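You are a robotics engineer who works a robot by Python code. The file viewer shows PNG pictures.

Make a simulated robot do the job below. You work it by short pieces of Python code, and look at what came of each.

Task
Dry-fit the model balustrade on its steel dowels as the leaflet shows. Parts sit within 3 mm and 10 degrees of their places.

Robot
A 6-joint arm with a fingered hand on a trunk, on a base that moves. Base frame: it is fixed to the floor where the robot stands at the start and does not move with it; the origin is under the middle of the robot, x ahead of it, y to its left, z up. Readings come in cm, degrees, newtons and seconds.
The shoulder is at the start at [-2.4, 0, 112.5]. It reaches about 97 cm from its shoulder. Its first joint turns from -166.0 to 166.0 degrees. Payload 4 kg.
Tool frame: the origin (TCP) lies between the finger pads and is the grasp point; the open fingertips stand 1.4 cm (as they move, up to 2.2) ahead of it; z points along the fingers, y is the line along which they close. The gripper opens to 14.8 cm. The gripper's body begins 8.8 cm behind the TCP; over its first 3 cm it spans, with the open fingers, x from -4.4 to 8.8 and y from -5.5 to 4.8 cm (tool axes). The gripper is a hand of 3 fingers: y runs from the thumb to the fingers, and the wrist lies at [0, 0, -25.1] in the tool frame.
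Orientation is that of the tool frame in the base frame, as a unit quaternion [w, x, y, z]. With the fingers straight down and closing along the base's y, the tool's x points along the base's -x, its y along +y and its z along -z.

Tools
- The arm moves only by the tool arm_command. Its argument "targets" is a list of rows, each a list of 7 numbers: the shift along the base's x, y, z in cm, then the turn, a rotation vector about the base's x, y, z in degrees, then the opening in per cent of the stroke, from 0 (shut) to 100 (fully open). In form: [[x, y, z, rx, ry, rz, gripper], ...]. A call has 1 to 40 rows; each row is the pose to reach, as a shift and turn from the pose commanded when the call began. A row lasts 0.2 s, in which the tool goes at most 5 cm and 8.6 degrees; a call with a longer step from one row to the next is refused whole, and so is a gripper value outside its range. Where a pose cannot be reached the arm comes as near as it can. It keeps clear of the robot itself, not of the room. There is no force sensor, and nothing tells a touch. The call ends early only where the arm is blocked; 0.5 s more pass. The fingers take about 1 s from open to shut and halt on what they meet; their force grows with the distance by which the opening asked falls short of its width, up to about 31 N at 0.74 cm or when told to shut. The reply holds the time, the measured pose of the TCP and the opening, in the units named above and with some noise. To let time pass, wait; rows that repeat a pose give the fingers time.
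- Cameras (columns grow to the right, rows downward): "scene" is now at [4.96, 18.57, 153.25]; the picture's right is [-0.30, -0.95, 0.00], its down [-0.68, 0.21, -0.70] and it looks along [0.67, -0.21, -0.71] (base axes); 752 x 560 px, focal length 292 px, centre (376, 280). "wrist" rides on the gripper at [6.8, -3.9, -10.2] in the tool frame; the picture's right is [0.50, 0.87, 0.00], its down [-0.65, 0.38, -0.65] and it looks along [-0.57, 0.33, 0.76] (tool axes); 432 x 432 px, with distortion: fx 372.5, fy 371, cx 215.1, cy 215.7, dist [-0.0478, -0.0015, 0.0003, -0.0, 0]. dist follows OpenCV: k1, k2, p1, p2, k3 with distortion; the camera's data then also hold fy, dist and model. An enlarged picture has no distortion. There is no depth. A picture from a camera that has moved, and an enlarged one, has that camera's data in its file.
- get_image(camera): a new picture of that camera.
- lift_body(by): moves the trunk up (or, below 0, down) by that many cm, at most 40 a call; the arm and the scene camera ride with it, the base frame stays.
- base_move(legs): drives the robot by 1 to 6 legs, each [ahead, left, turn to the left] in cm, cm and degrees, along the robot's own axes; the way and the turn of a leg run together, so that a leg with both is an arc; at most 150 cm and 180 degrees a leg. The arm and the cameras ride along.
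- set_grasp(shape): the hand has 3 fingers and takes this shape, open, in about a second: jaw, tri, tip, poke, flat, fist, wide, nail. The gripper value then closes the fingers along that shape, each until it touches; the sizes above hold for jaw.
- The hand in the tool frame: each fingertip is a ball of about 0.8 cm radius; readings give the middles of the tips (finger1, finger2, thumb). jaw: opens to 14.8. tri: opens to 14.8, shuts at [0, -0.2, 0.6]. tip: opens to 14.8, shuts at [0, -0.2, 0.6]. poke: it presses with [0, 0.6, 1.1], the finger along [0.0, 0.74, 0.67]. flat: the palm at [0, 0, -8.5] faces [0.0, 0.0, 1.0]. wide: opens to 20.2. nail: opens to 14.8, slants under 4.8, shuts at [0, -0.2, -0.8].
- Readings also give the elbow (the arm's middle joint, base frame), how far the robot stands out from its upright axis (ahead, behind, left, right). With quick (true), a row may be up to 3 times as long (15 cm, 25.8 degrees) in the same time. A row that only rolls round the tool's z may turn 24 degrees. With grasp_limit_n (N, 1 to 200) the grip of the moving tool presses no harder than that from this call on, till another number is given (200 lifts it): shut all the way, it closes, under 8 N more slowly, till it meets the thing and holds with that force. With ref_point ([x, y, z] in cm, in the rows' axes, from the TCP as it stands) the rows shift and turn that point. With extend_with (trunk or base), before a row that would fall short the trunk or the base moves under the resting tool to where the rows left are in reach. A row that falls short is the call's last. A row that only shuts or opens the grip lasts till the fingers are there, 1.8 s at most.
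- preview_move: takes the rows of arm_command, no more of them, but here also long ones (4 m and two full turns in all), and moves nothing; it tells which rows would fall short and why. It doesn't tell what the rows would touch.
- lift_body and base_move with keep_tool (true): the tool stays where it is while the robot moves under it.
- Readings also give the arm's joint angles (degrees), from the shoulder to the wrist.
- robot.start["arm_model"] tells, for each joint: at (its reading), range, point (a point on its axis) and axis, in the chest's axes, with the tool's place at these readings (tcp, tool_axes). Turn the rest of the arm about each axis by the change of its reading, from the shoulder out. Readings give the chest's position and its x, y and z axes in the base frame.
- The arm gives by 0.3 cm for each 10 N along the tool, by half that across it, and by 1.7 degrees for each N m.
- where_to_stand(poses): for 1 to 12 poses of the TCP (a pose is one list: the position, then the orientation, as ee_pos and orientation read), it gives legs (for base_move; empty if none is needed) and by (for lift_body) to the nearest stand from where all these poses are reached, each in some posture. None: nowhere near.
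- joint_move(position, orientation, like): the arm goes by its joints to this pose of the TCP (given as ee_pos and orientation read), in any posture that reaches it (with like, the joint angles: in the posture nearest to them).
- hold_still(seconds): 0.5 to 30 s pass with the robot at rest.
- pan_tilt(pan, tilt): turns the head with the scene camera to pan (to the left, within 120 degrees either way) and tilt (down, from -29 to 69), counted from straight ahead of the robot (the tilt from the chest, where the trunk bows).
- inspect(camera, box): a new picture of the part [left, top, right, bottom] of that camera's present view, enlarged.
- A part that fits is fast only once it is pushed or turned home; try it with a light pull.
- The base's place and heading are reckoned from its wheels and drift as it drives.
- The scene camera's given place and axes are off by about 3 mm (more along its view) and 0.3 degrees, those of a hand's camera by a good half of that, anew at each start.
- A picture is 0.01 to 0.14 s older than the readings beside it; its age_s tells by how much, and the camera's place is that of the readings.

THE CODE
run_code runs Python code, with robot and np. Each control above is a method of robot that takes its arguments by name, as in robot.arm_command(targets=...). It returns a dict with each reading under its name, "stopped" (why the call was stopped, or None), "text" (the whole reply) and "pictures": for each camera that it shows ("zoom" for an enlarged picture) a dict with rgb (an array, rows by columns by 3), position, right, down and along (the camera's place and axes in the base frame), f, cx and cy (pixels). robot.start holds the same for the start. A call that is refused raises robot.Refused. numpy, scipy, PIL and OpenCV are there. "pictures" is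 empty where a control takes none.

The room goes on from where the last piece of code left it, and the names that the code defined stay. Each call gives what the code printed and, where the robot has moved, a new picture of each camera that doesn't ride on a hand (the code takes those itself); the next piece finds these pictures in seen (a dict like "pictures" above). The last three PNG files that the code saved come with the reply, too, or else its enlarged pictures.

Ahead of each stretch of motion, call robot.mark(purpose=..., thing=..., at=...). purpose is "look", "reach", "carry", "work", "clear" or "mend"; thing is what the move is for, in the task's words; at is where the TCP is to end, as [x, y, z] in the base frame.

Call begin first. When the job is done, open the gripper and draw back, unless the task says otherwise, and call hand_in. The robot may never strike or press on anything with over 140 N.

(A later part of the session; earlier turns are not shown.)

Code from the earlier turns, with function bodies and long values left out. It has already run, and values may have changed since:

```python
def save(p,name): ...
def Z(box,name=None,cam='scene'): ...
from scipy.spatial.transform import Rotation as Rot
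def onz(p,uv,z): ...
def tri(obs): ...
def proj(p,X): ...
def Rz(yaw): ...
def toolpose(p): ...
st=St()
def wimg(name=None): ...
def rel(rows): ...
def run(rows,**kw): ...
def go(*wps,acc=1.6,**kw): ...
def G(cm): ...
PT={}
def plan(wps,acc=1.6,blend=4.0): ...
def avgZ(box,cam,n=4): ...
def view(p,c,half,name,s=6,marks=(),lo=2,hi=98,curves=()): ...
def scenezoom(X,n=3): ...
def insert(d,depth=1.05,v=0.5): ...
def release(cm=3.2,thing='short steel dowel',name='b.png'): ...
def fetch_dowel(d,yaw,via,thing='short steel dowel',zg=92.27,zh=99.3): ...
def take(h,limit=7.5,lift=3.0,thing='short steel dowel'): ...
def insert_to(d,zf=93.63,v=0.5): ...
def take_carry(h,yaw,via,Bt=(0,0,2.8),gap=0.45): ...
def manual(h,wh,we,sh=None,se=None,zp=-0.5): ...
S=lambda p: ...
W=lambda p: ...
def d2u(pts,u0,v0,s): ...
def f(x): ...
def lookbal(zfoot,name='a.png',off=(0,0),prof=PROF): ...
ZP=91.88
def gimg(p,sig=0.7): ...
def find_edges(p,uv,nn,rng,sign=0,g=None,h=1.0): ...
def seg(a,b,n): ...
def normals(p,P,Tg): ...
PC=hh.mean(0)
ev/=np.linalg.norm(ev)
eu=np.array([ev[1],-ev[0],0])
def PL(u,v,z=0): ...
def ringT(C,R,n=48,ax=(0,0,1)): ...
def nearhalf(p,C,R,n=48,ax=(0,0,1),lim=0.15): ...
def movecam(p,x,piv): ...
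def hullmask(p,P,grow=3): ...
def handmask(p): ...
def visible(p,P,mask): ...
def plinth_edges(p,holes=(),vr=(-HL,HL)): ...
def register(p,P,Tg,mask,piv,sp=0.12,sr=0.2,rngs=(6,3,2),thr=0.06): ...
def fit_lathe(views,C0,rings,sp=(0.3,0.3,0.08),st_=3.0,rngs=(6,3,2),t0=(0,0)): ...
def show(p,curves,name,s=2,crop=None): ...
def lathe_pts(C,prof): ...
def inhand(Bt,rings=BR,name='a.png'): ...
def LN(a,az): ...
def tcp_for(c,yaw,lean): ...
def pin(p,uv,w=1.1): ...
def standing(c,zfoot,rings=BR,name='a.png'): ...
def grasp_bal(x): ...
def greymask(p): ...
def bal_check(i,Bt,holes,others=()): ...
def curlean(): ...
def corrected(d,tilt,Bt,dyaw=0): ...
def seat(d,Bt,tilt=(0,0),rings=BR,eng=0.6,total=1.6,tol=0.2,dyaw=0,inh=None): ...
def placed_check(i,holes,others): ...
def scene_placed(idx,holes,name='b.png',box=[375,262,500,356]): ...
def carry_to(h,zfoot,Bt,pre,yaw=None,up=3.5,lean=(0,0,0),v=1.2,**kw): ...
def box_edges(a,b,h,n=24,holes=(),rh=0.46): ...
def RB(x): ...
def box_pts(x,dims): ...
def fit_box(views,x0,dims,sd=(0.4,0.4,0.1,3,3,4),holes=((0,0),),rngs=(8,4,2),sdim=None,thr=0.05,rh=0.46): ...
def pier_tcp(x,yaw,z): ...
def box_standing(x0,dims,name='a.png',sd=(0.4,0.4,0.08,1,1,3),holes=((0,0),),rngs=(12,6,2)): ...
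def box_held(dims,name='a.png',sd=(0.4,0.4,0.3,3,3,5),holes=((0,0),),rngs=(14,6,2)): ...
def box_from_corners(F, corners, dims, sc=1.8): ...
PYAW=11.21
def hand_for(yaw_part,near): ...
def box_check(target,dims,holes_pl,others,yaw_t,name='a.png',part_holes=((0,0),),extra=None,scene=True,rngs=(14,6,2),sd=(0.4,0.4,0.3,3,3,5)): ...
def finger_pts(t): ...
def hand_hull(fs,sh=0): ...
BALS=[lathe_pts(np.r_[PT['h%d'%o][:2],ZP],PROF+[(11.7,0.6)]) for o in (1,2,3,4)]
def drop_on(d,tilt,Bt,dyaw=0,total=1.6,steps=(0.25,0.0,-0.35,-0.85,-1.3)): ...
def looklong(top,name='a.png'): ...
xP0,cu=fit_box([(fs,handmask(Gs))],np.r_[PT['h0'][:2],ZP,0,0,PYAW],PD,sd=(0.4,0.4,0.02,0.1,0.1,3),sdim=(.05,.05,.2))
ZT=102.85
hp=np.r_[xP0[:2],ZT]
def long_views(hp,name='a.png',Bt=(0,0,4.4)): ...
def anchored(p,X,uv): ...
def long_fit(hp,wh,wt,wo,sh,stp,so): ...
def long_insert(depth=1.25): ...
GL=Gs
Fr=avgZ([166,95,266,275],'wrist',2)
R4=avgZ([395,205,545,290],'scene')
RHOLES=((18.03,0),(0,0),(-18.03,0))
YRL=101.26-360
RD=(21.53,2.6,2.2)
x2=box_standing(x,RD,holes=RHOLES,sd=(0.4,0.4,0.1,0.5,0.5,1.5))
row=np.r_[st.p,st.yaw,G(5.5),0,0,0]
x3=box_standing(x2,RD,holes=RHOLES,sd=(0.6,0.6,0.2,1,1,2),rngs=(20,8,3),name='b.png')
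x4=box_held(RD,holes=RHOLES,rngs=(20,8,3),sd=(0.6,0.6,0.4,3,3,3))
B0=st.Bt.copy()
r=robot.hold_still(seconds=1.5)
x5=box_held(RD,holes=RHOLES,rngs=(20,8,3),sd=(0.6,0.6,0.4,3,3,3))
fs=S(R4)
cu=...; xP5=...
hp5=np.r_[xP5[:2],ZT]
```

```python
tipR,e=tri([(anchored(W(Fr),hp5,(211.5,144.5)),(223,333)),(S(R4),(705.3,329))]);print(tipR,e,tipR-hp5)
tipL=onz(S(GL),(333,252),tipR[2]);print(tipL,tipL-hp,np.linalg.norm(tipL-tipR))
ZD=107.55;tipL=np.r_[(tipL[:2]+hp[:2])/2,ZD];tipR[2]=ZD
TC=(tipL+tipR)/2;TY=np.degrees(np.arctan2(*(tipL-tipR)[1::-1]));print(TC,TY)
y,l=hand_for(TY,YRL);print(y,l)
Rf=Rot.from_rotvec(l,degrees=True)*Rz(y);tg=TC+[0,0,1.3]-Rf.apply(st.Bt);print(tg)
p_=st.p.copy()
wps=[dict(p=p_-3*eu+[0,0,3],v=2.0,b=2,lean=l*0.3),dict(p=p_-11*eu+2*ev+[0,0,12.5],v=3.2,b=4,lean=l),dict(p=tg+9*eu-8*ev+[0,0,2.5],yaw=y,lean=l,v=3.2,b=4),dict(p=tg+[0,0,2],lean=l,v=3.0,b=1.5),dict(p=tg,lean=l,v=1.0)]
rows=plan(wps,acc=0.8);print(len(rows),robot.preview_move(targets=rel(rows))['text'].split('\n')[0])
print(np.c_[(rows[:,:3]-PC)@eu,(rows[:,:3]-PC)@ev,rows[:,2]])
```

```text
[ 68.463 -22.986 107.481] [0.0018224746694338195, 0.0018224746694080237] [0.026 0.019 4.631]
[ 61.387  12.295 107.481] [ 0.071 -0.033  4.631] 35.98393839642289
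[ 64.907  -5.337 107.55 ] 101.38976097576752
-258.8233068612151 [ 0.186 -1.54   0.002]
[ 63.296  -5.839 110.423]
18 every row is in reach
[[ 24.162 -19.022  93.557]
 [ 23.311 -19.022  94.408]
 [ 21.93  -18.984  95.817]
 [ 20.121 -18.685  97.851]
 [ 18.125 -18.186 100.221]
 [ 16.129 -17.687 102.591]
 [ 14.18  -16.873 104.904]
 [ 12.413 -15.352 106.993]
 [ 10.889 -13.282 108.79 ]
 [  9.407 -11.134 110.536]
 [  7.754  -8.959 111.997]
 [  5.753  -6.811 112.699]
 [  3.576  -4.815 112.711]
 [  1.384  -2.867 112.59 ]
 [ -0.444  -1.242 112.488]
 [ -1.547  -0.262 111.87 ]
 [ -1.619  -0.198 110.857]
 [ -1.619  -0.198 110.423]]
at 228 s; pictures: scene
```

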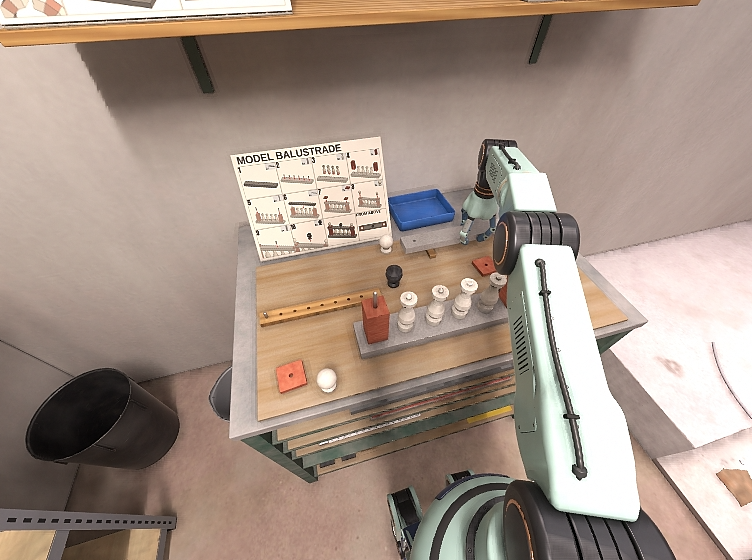

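```python
run(rows);print(st.r['joint angles'])
def scene_set(boxes,n=2): return [avgZ(b_,'scene',n) for b_ in boxes]
x6=box_held(RD,holes=RHOLES,rngs=(20,8,3),sd=(0.6,0.6,0.4,3,3,3))
Ga=avgZ([335,205,585,392],'scene');save(Ga,'b.png')
```

```text
t 232.2 cmd [ 63.296  -5.839 110.423] cam-cmd [ 0.128 -0.188 -0.153] ee-cmd [-0.036 -0.191 -0.173] yaw 101.15 tilt [-1.599 -0.086] w 6.04 tips [[1.92, 1.53, 0.42], [-2.58, 1.49, 0.56], [-0.05, -4.6, 0.58]]
[11.6, -0.8, 0.0, 113.2, 2.1, 58.6, 166.3]
box [ 65.189  -5.592 108.73   -1.678   0.853 100.869] dims [21.53  2.6   2.2 ] n 156 inl 139 rms 0.43
in tool [-0.091 -1.773  1.589] yaw diff -0.31
at 232 s; pictures: scene, a.png, b.png
```

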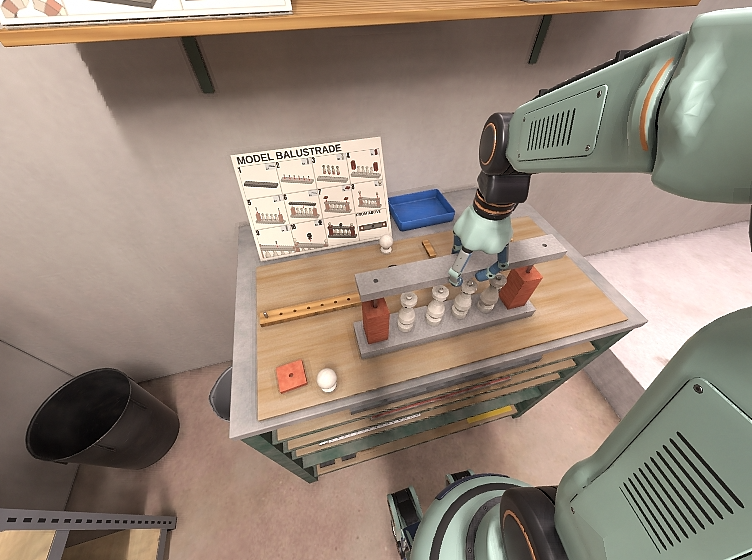

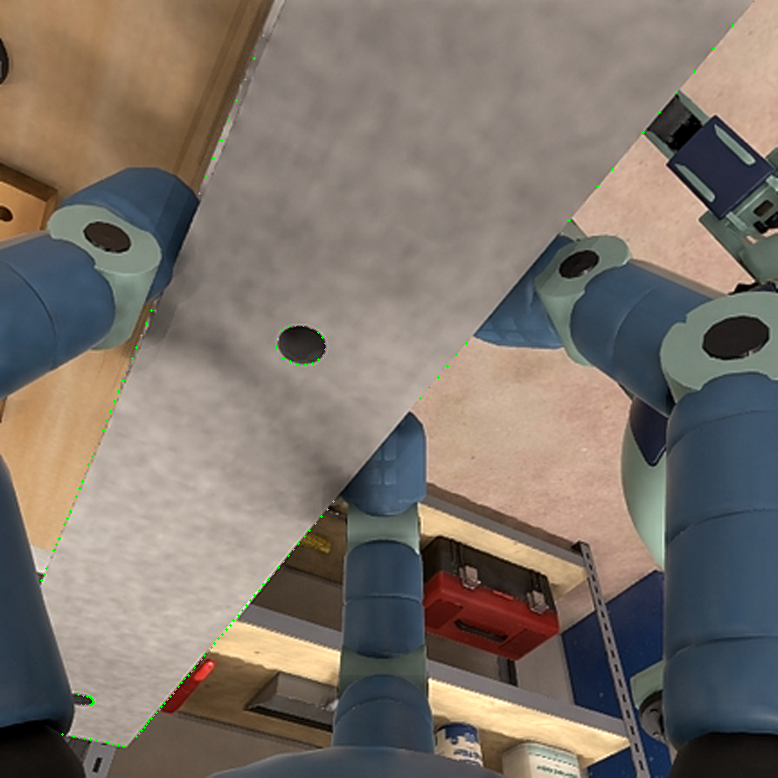

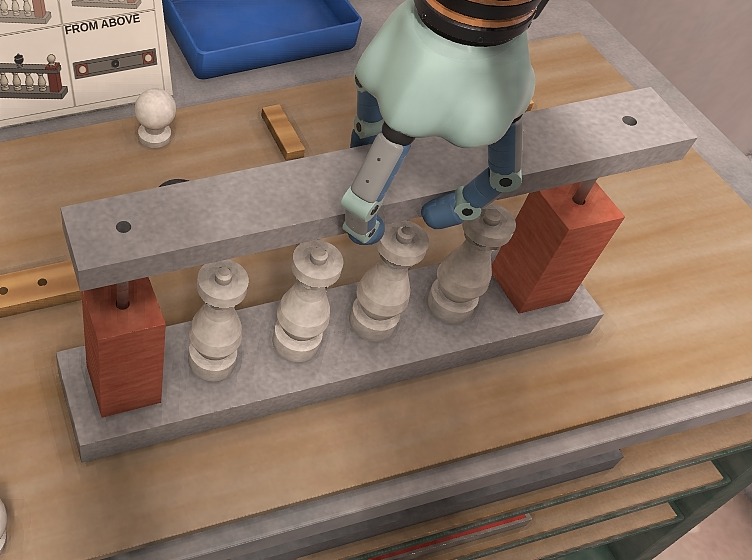

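```python
PDH=(2.4,2.4,10.97)
def box_world_edges(p,x,dims):
    L,Tg,N1,N2=box_edges(*dims);R=RB(x);P=R.apply(L)+x[:3];V_=p['position']-P;V_/=np.linalg.norm(V_,axis=1)[:,None]
    ok=((R.apply(N1)*V_).sum(1)>0.06)|((R.apply(N2)*V_).sum(1)>0.06);return P[ok],R.apply(Tg[ok])
def rail_check(x0=None,wrist=True,zref=None):
    if x0 is None:
        R=st.Rm*st.Rt;z=R.apply([0,0,1]);xx=R.apply([1,0,0]);x0=np.r_[st.pm+st.Rm.apply(st.Bt),np.degrees(z[:2]),np.degrees(np.arctan2(xx[1],xx[0]))]
    views=[];pics=[];regs=[]
    for xp in (xP0,xP5):
        G_=scenezoom(np.r_[xp[:2],x0[2]-4]+(ev*-3 if xp is xP0 else ev*1));fs=S(G_);mh=handmask(G_)|hand_hull(fs)
        m=mh|hullmask(fs,box_pts(x0,RD),12)
        for o in BALS: m|=hullmask(fs,o,5)
        P1,T1=box_world_edges(fs,xp,PDH);P2,T2=plinth_edges(fs);k=visible(fs,P2,hullmask(fs,box_pts(xp,PDH),4))
        fs2,c=register(fs,np.vstack([P1,P2[k]]),np.vstack([T1,T2[k]]),m,np.r_[xp[:2],100],sp=0.05,sr=0.02,rngs=(4,2));views.append((fs2,mh));pics.append(G_);regs.append(c)
    x,cu=fit_box(views,x0,RD,sd=(0.5,0.5,0.4,3,2,2),holes=RHOLES,rngs=(12,6,3,2))
    show(pics[0],[regs[0],cu[0]],'a.png',s=1.3);show(pics[1],[regs[1],cu[1]],'b.png',s=1.3)
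    R=RB(x);hl=x[:3]+R.apply([18.03,0,0]);hr=x[:3]+R.apply([-18.03,0,0]);n=R.apply([0,0,1])
    f=lambda d:np.array([d@eu,d@ev,d[2]])
    print('tip - hole (u,v,z): left',f(tipL-hl),'right',f(tipR-hr),'roll %.2f pitch %.2f'%(np.degrees(n@eu),np.degrees(n@ev)))
    st.x=x;st.Bt=st.Rm.inv().apply(x[:3]-st.pm);st.Rt=st.Rm.inv()*R;return x
x7=rail_check(np.r_[x6[:3],0,0.5,101.0])
```

```text
reg [-0.011  0.     0.043 -0.    -0.004  0.035] n 249 inl 245 rms 0.25
reg [-0.023  0.023  0.031  0.008 -0.01  -0.004] n 192 inl 191 rms 0.26
box [ 65.127  -5.539 108.695  -1.694   0.448 100.576] dims [21.53  2.6   2.2 ] n 402 inl 400 rms 0.21
tip - hole (u,v,z): left [-0.435  0.217 -0.908] right [ 0.084  0.265 -1.381] roll -1.57 pitch 0.77
at 232 s; pictures: a.png, b.png
```

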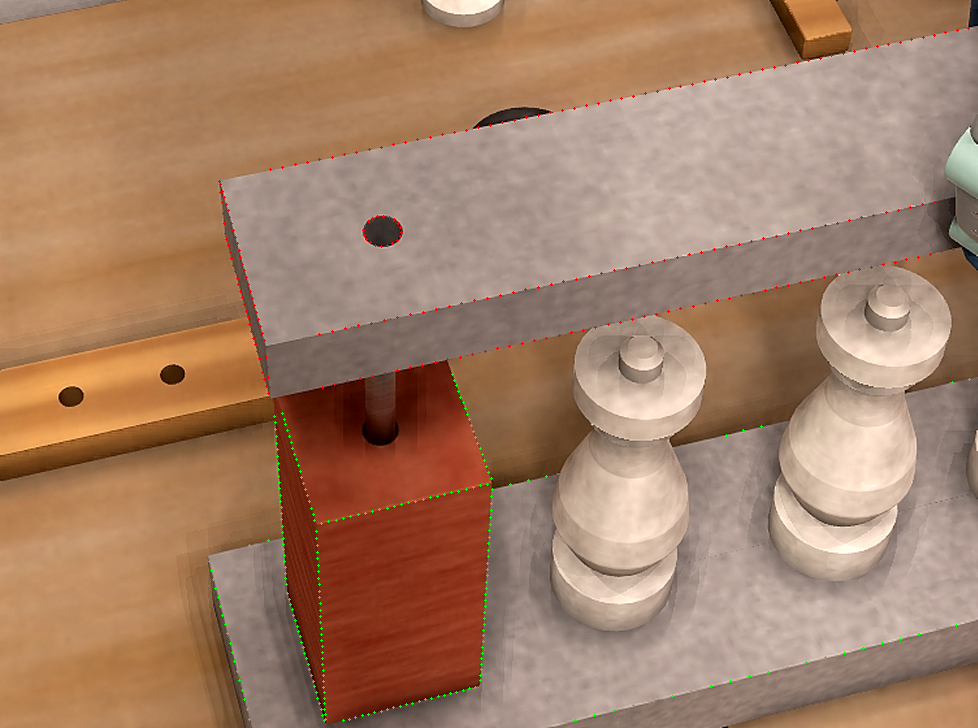

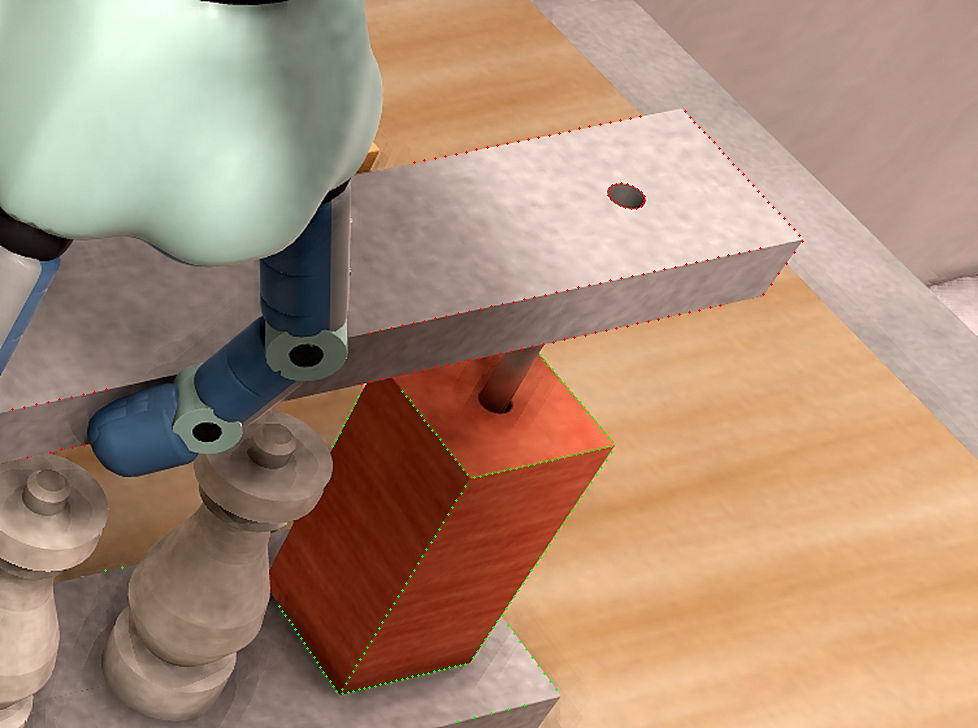

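```python
def rail_corr(gap,gain=1.0):
    x=st.x;return corrected((TC+[0,0,gap]-x[:3])*[gain,gain,1],x[3:5]*gain,st.Bt,(TY-x[5])*gain)
go(dict(rail_corr(0.45),v=0.5));print(st.r['joint angles'])
x8=rail_check()
```

```text
t 233.3 cmd [ 63.131  -5.672 109.774] cam-cmd [ 0.013 -0.116 -0.135] ee-cmd [ 0.129 -0.088 -0.154] yaw 102.16 tilt [-0.045 -0.418] w 6.04 tips [[1.92, 1.53, 0.42], [-2.58, 1.49, 0.56], [-0.05, -4.6, 0.58]]
[11.4, 0.3, 0.0, 112.8, 2.3, 59.4, 165.4]
reg [-0.018  0.003  0.05   0.002 -0.002  0.041] n 239 inl 235 rms 0.25
reg [-0.016  0.015  0.02   0.009 -0.01  -0.004] n 182 inl 181 rms 0.25
box [ 64.924  -5.273 108.008  -0.142   0.289 101.599] dims [21.53  2.6   2.2 ] n 399 inl 394 rms 0.22
tip - hole (u,v,z): left [ 0.038 -0.085 -0.36 ] right [-0.094 -0.033 -0.556] roll -0.08 pitch 0.31
at 233 s; pictures: scene, a.png, b.png
```

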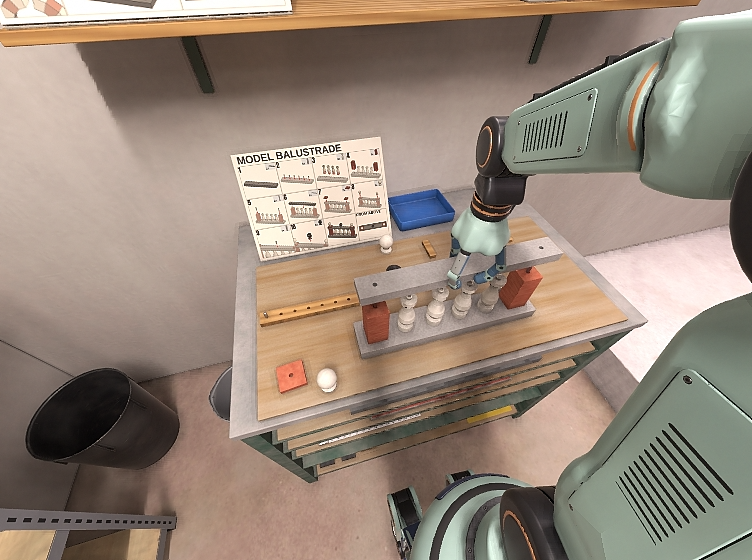

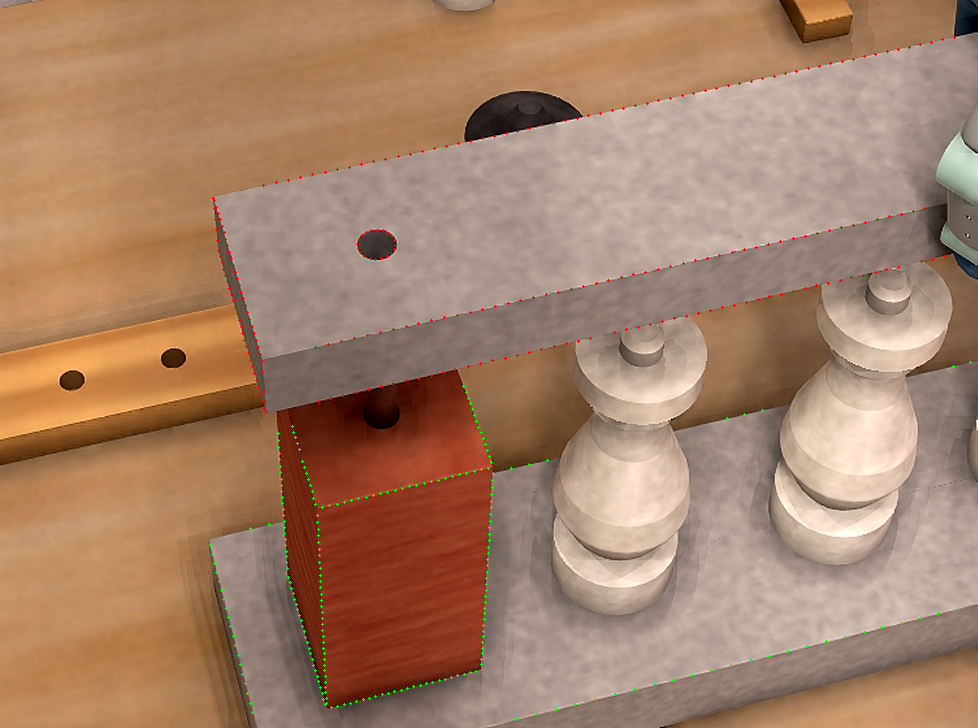

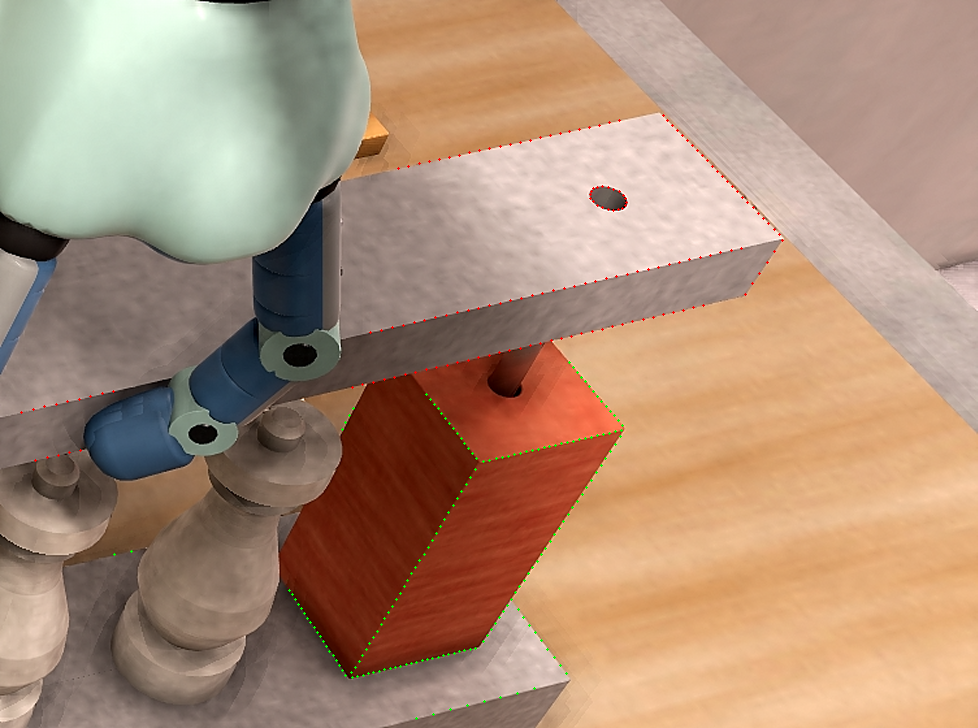

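```python
c=rail_corr(0.25,0.7)
go(dict(c,v=0.3,b=0.03),dict(c,p=c['p']+[0,0,-1.0],v=0.35))
x9=rail_check()
```

```text
t 234.7 cmd [ 63.121  -5.718 108.567] cam-cmd [ 0.081  0.047 -0.089] ee-cmd [ 0.089  0.078 -0.197] yaw 101.69 tilt [ 0.347 -0.843] w 6.05 tips [[1.92, 1.53, 0.42], [-2.58, 1.49, 0.56], [-0.03, -4.75, 0.61]]
reg [-0.01   0.002  0.048 -0.002 -0.004  0.037] n 239 inl 237 rms 0.27
reg [-0.005  0.007  0.008  0.013 -0.008 -0.006] n 177 inl 176 rms 0.25
box [ 64.882  -5.24  106.647   1.704   0.106 101.04 ] dims [21.53  2.6   2.2 ] n 402 inl 398 rms 0.22
tip - hole (u,v,z): left [-0.105 -0.126  0.833] right [ 0.117 -0.074  0.973] roll 1.69 pitch -0.23
at 235 s; pictures: scene, a.png, b.png
```

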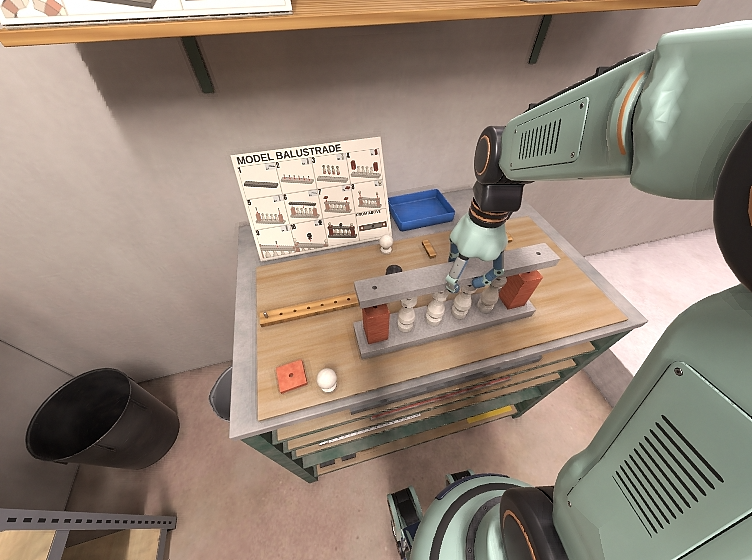

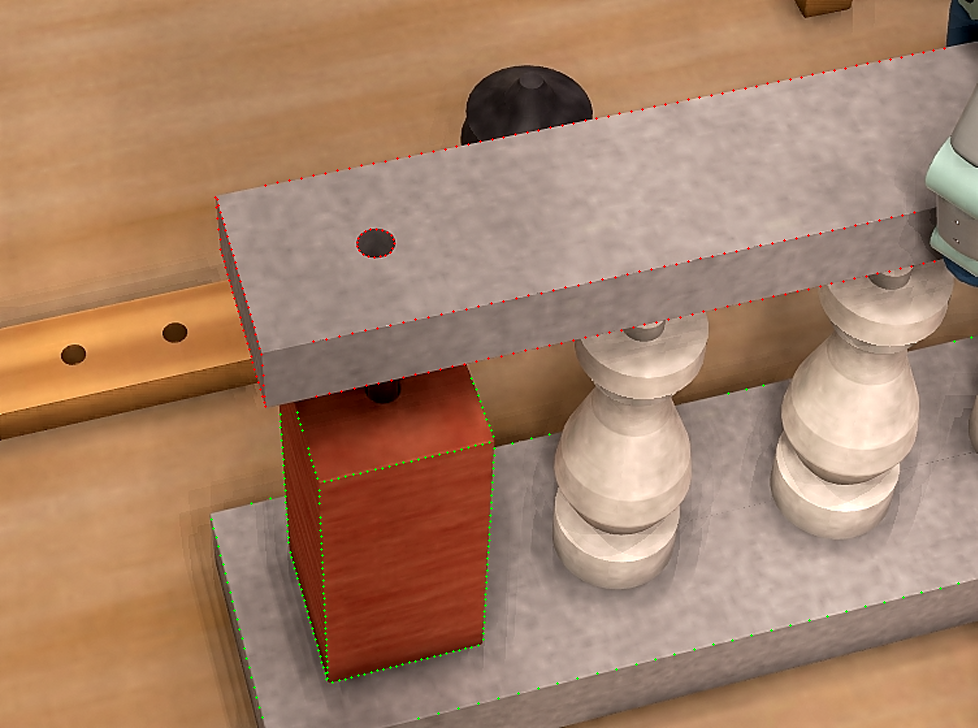

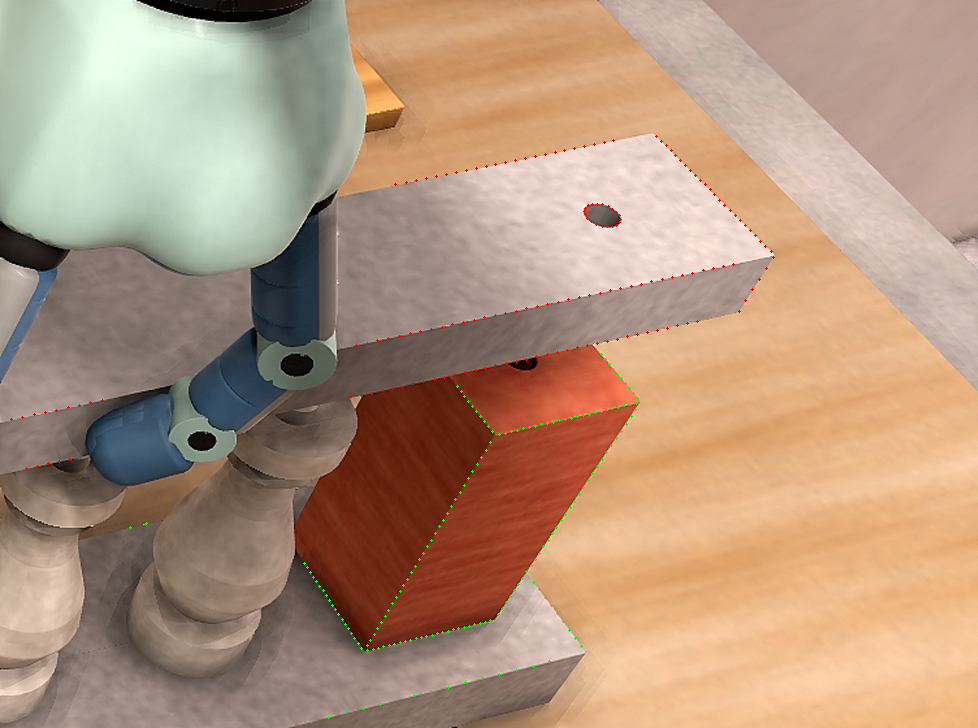

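```python
c=rail_corr(103.95-ZD,0.8);p_=st.p.copy()
c1=dict(c,p=np.r_[c['p'][:2],p_[2]-0.6],v=0.5,b=0.1)
go(c1,dict(c,v=0.7))
x10=rail_check()
```

```text
t 236.1 cmd [ 63.101  -5.807 105.829] cam-cmd [ 0.222 -0.117 -0.061] ee-cmd [-0.071 -0.043 -0.069] yaw 102.17 tilt [-1.224 -0.952] w 6.05 tips [[1.92, 1.53, 0.42], [-2.58, 1.49, 0.56], [-0.03, -4.75, 0.61]]
reg [-0.024  0.003  0.025  0.005 -0.217  0.019] n 213 inl 208 rms 0.30
reg [-0.026  0.002 -0.005  0.001 -0.277 -0.096] n 170 inl 170 rms 0.15
box [ 64.796  -5.406 104.001  -0.158   0.069 101.519] dims [21.53  2.6   2.2 ] n 391 inl 386 rms 0.23
tip - hole (u,v,z): left [0.163 0.02  3.58 ] right [0.082 0.072 3.518] roll -0.14 pitch 0.10
at 236 s; pictures: scene, a.png, b.png
```

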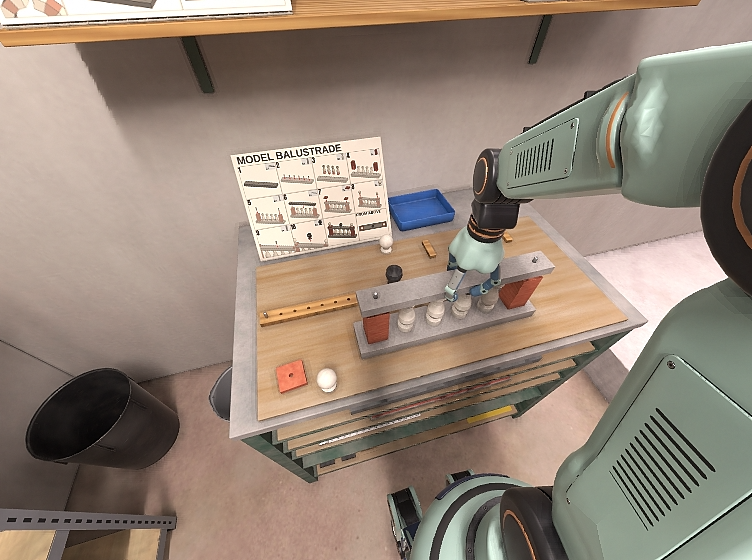

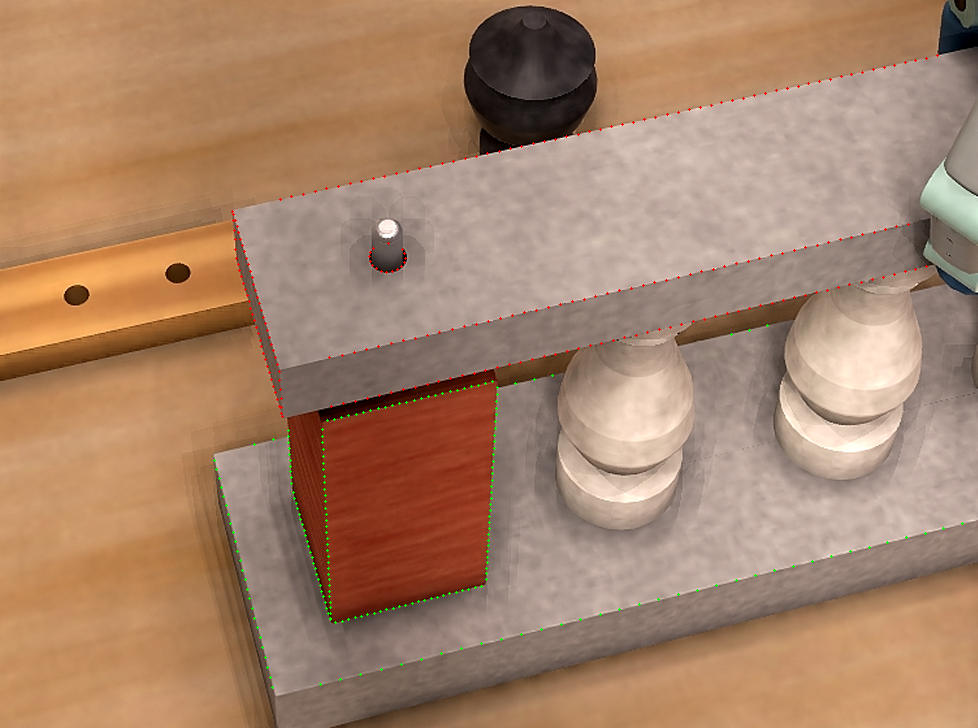

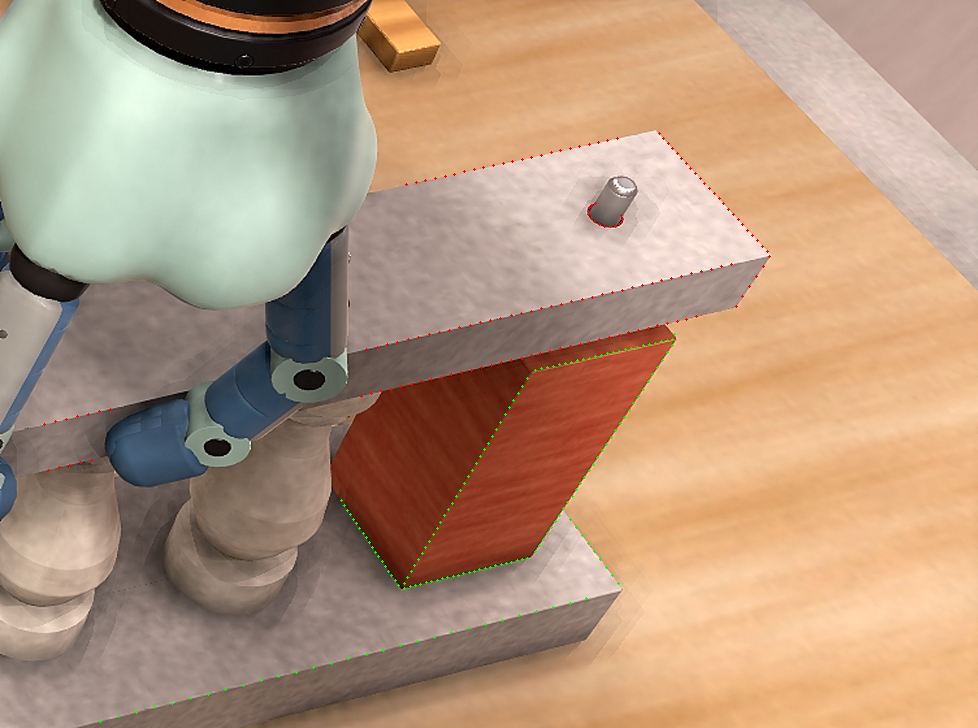

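```python
c=corrected(0.17*eu+0.04*ev,st.x[3:5]*0.5,st.Bt,-0.1)
go(dict(c,p=c['p']+[0,0,-0.15],v=0.3,b=0.03),dict(c,p=c['p']+[0,0,-1.25],v=0.3))
x11=rail_check()
```

```text
t 237.4 cmd [ 63.261  -5.733 104.581] cam-cmd [ 0.034 -0.113  0.007] ee-cmd [ 0.069 -0.247  0.039] yaw 102.04 tilt [-1.275 -0.989] w 6.05 tips [[1.92, 1.53, 0.42], [-2.58, 1.49, 0.56], [0.01, -4.64, 0.62]]
reg [-0.042  0.     0.095  0.008  0.001  0.063] n 170 inl 166 rms 0.30
reg [-0.035  0.002  0.043  0.17  -0.004 -0.004] n 142 inl 142 rms 0.20
box [ 64.957  -5.33  102.965  -0.171  -0.019 101.287] dims [21.53  2.6   2.2 ] n 393 inl 387 rms 0.24
tip - hole (u,v,z): left [-0.082 -0.023  4.59 ] right [-0.017  0.03   4.581] roll -0.17 pitch 0.01
at 237 s; pictures: scene, a.png, b.png
```

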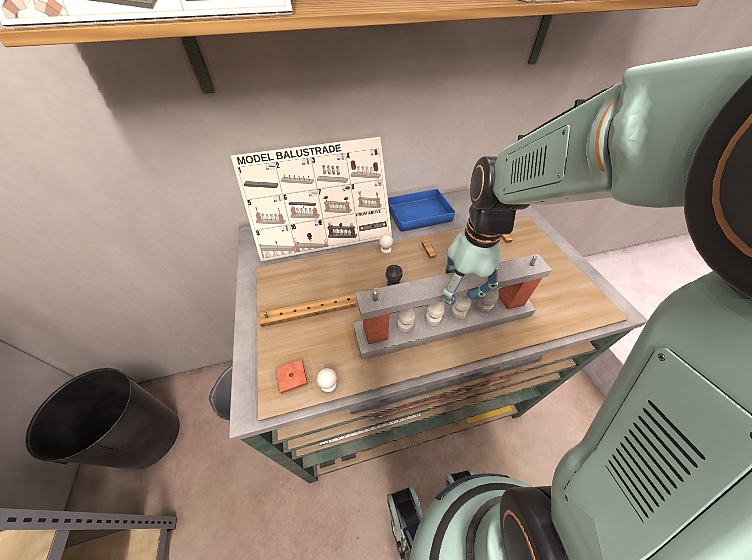

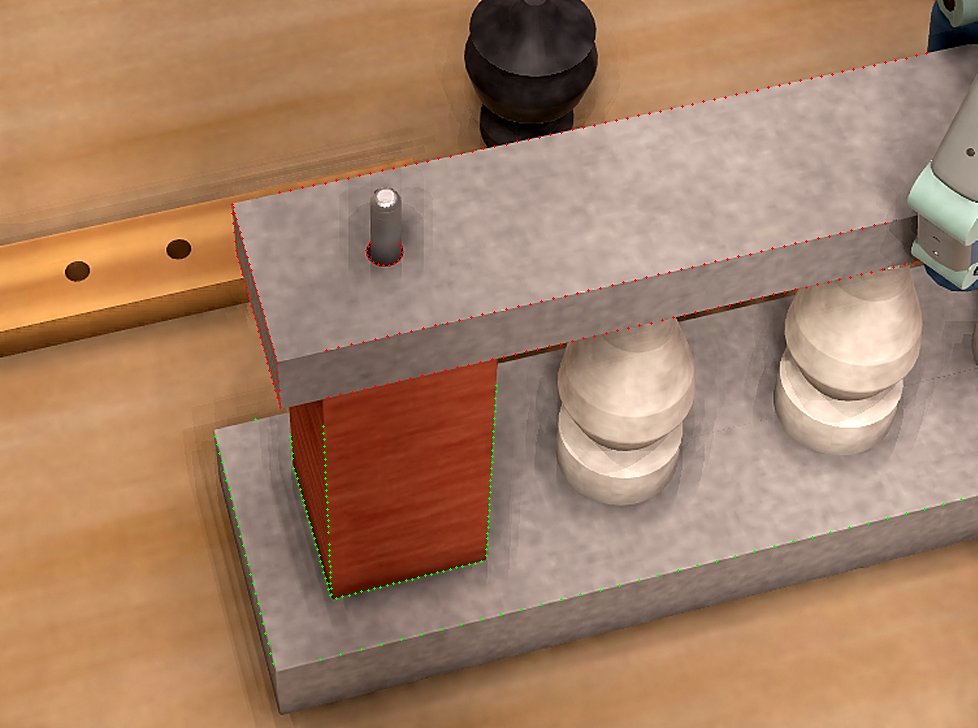

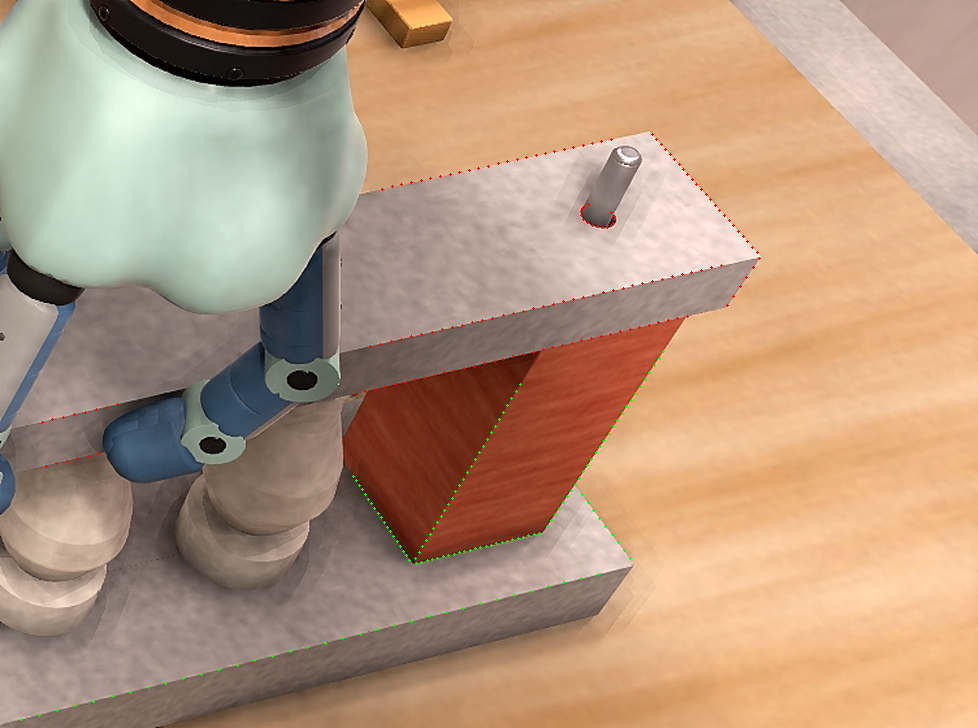

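```python
import inspect as I_
p=robot.get_image(camera='scene')['pictures']['scene'];save(p,'a.png')
```

```text
at 237 s; pictures: a.png
```

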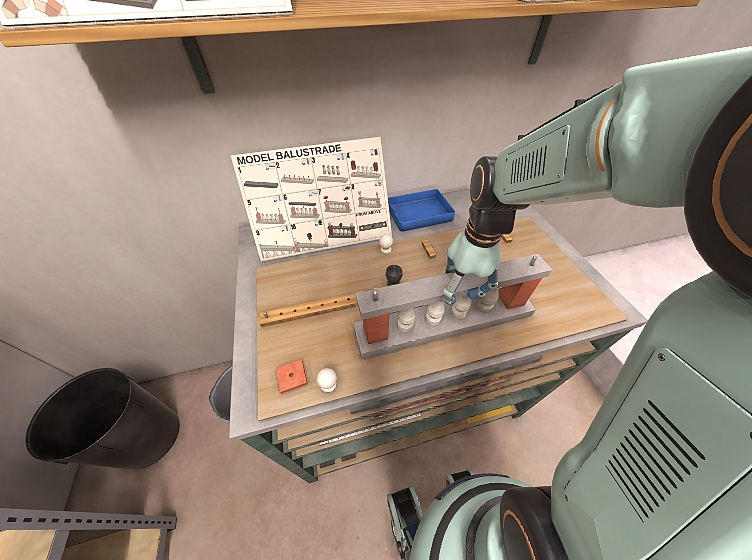

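```python
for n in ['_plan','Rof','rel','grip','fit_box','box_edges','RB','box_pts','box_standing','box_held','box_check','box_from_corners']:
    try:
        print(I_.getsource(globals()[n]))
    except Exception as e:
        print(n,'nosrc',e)
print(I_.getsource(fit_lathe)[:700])
Z([280,170,400,260],'a.png')
Gc=scenezoom(np.array([52,28,90.]));save(Gc,'b.png')
print(st.r['text'])
```

```text
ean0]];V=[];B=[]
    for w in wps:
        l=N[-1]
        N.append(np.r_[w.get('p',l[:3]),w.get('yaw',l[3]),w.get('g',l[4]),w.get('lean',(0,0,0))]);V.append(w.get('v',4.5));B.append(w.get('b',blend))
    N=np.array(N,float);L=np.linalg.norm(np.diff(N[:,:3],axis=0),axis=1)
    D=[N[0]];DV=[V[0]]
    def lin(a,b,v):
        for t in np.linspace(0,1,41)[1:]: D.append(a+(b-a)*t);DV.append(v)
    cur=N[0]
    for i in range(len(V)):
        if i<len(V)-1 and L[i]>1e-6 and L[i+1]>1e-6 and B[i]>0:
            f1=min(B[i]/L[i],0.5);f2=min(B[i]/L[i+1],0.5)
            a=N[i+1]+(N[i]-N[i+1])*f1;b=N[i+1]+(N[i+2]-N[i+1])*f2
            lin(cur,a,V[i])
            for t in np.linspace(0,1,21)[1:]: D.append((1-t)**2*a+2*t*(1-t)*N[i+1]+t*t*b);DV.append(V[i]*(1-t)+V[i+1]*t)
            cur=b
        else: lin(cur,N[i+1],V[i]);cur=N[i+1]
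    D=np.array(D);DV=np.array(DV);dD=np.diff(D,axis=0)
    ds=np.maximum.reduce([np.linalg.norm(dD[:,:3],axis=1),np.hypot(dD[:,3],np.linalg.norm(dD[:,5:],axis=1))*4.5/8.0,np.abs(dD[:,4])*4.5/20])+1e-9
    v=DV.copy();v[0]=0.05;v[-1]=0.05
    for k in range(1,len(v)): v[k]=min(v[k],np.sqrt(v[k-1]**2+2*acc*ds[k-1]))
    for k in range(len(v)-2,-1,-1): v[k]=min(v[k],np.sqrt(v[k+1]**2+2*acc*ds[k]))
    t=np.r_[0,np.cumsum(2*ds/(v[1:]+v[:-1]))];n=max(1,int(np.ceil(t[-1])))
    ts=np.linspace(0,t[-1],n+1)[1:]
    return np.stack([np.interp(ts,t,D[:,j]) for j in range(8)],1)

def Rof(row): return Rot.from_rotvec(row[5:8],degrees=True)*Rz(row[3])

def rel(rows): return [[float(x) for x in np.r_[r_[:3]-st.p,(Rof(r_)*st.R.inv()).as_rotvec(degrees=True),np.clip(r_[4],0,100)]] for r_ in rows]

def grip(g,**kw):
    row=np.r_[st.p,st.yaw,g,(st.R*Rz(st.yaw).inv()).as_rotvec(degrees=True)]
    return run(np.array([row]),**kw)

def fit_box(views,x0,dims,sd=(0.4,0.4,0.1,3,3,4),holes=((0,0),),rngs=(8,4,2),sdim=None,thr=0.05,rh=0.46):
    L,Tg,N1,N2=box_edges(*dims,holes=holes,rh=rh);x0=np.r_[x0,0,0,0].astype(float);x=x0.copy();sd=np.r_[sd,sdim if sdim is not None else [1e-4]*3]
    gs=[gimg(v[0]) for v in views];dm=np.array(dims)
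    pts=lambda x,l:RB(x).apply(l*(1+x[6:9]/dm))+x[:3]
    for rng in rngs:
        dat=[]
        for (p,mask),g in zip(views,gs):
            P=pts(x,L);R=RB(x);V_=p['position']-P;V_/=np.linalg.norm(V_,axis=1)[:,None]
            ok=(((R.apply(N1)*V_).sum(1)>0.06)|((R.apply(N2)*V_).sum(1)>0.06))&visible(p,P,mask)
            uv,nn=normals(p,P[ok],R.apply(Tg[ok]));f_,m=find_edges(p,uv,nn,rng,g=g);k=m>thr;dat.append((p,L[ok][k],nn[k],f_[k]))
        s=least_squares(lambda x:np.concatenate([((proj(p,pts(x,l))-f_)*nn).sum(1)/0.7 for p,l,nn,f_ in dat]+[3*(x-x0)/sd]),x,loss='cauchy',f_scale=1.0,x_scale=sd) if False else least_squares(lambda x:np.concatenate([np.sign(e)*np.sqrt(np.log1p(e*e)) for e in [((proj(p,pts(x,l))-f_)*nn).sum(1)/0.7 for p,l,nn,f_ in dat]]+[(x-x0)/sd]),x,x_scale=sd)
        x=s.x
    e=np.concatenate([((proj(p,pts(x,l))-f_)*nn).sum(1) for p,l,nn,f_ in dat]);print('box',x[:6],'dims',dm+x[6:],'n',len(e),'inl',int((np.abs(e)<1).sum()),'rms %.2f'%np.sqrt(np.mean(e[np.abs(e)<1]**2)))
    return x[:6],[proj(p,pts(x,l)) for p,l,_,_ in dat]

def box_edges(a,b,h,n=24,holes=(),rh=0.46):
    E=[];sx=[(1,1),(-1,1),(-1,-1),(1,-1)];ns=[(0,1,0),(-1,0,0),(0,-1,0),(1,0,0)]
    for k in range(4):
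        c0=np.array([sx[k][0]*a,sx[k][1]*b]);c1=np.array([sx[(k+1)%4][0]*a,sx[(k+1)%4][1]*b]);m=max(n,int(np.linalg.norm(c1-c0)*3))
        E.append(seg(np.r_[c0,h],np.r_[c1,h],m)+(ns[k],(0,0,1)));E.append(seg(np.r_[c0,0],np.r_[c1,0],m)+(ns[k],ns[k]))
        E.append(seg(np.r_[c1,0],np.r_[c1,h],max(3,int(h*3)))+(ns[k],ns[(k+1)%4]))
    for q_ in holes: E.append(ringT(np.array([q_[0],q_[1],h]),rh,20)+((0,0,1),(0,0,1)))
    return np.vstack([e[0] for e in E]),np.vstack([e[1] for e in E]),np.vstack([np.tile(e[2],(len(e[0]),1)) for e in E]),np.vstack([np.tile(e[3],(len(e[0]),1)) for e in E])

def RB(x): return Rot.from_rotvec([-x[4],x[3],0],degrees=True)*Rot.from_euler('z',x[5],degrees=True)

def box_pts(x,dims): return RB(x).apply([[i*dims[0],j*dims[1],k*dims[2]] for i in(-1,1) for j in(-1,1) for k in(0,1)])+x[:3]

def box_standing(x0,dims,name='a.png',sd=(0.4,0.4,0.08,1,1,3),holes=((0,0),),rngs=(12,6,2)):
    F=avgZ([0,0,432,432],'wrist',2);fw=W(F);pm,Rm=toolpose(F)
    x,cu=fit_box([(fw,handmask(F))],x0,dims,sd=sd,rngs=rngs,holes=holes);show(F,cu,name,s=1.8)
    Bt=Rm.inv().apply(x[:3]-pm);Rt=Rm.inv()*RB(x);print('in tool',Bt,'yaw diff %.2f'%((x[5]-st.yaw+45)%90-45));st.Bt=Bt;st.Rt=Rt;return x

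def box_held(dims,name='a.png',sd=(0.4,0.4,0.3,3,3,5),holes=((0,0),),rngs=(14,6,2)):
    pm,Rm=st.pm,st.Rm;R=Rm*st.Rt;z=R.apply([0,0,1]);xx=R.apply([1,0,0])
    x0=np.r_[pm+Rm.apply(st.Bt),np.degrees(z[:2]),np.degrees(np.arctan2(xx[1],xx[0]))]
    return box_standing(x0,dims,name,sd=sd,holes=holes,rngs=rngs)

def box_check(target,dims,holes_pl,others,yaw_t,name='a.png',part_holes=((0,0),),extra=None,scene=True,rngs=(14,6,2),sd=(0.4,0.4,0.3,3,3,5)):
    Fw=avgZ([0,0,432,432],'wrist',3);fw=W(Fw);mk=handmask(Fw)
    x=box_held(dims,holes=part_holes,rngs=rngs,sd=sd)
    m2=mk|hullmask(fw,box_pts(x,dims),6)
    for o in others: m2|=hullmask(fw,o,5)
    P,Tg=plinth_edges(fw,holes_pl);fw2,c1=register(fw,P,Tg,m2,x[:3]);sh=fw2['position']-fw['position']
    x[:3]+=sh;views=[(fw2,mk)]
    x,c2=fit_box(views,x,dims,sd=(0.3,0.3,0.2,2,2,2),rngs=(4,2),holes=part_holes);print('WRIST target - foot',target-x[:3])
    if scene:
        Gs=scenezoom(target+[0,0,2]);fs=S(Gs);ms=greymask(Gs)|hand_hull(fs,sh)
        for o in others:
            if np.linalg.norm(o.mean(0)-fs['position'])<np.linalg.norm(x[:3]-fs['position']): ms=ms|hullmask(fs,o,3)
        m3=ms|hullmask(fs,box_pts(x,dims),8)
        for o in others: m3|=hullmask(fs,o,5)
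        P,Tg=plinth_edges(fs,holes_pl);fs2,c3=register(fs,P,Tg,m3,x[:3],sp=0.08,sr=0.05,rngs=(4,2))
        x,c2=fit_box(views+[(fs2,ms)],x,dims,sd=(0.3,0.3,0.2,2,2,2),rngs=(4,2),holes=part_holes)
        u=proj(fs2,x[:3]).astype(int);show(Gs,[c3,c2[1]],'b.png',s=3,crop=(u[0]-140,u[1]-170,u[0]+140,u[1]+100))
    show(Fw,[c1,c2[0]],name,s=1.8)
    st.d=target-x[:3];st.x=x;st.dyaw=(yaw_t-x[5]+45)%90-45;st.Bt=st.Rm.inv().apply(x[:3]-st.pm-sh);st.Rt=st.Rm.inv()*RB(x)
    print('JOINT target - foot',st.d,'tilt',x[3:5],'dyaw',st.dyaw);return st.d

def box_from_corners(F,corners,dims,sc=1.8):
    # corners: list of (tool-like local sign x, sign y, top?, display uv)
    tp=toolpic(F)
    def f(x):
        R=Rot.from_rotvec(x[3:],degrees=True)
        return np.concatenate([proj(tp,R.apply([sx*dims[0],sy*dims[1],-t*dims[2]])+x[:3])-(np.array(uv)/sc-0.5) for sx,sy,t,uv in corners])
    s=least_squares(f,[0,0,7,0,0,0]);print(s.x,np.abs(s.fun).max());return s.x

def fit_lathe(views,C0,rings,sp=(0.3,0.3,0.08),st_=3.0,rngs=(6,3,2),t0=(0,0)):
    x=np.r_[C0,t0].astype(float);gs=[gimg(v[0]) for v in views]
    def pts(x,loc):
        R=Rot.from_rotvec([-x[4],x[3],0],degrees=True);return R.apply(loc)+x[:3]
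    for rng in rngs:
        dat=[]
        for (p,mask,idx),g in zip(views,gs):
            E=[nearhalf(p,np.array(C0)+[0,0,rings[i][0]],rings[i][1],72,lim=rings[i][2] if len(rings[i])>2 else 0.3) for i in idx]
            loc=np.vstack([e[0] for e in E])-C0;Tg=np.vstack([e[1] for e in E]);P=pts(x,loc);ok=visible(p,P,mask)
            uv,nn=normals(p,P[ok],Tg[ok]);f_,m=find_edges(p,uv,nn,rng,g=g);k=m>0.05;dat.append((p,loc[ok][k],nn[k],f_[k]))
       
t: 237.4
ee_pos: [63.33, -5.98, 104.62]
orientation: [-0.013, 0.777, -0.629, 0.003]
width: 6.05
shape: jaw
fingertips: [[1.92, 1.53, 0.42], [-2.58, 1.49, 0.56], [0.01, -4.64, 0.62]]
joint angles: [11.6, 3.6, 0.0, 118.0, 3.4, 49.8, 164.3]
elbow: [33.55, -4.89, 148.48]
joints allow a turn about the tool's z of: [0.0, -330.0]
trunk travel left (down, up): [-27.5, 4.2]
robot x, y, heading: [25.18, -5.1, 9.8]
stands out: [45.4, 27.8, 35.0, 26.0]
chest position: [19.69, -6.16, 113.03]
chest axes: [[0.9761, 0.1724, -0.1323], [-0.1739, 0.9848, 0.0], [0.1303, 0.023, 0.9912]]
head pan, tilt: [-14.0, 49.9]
at 237 s; pictures: a.png, b.png
```

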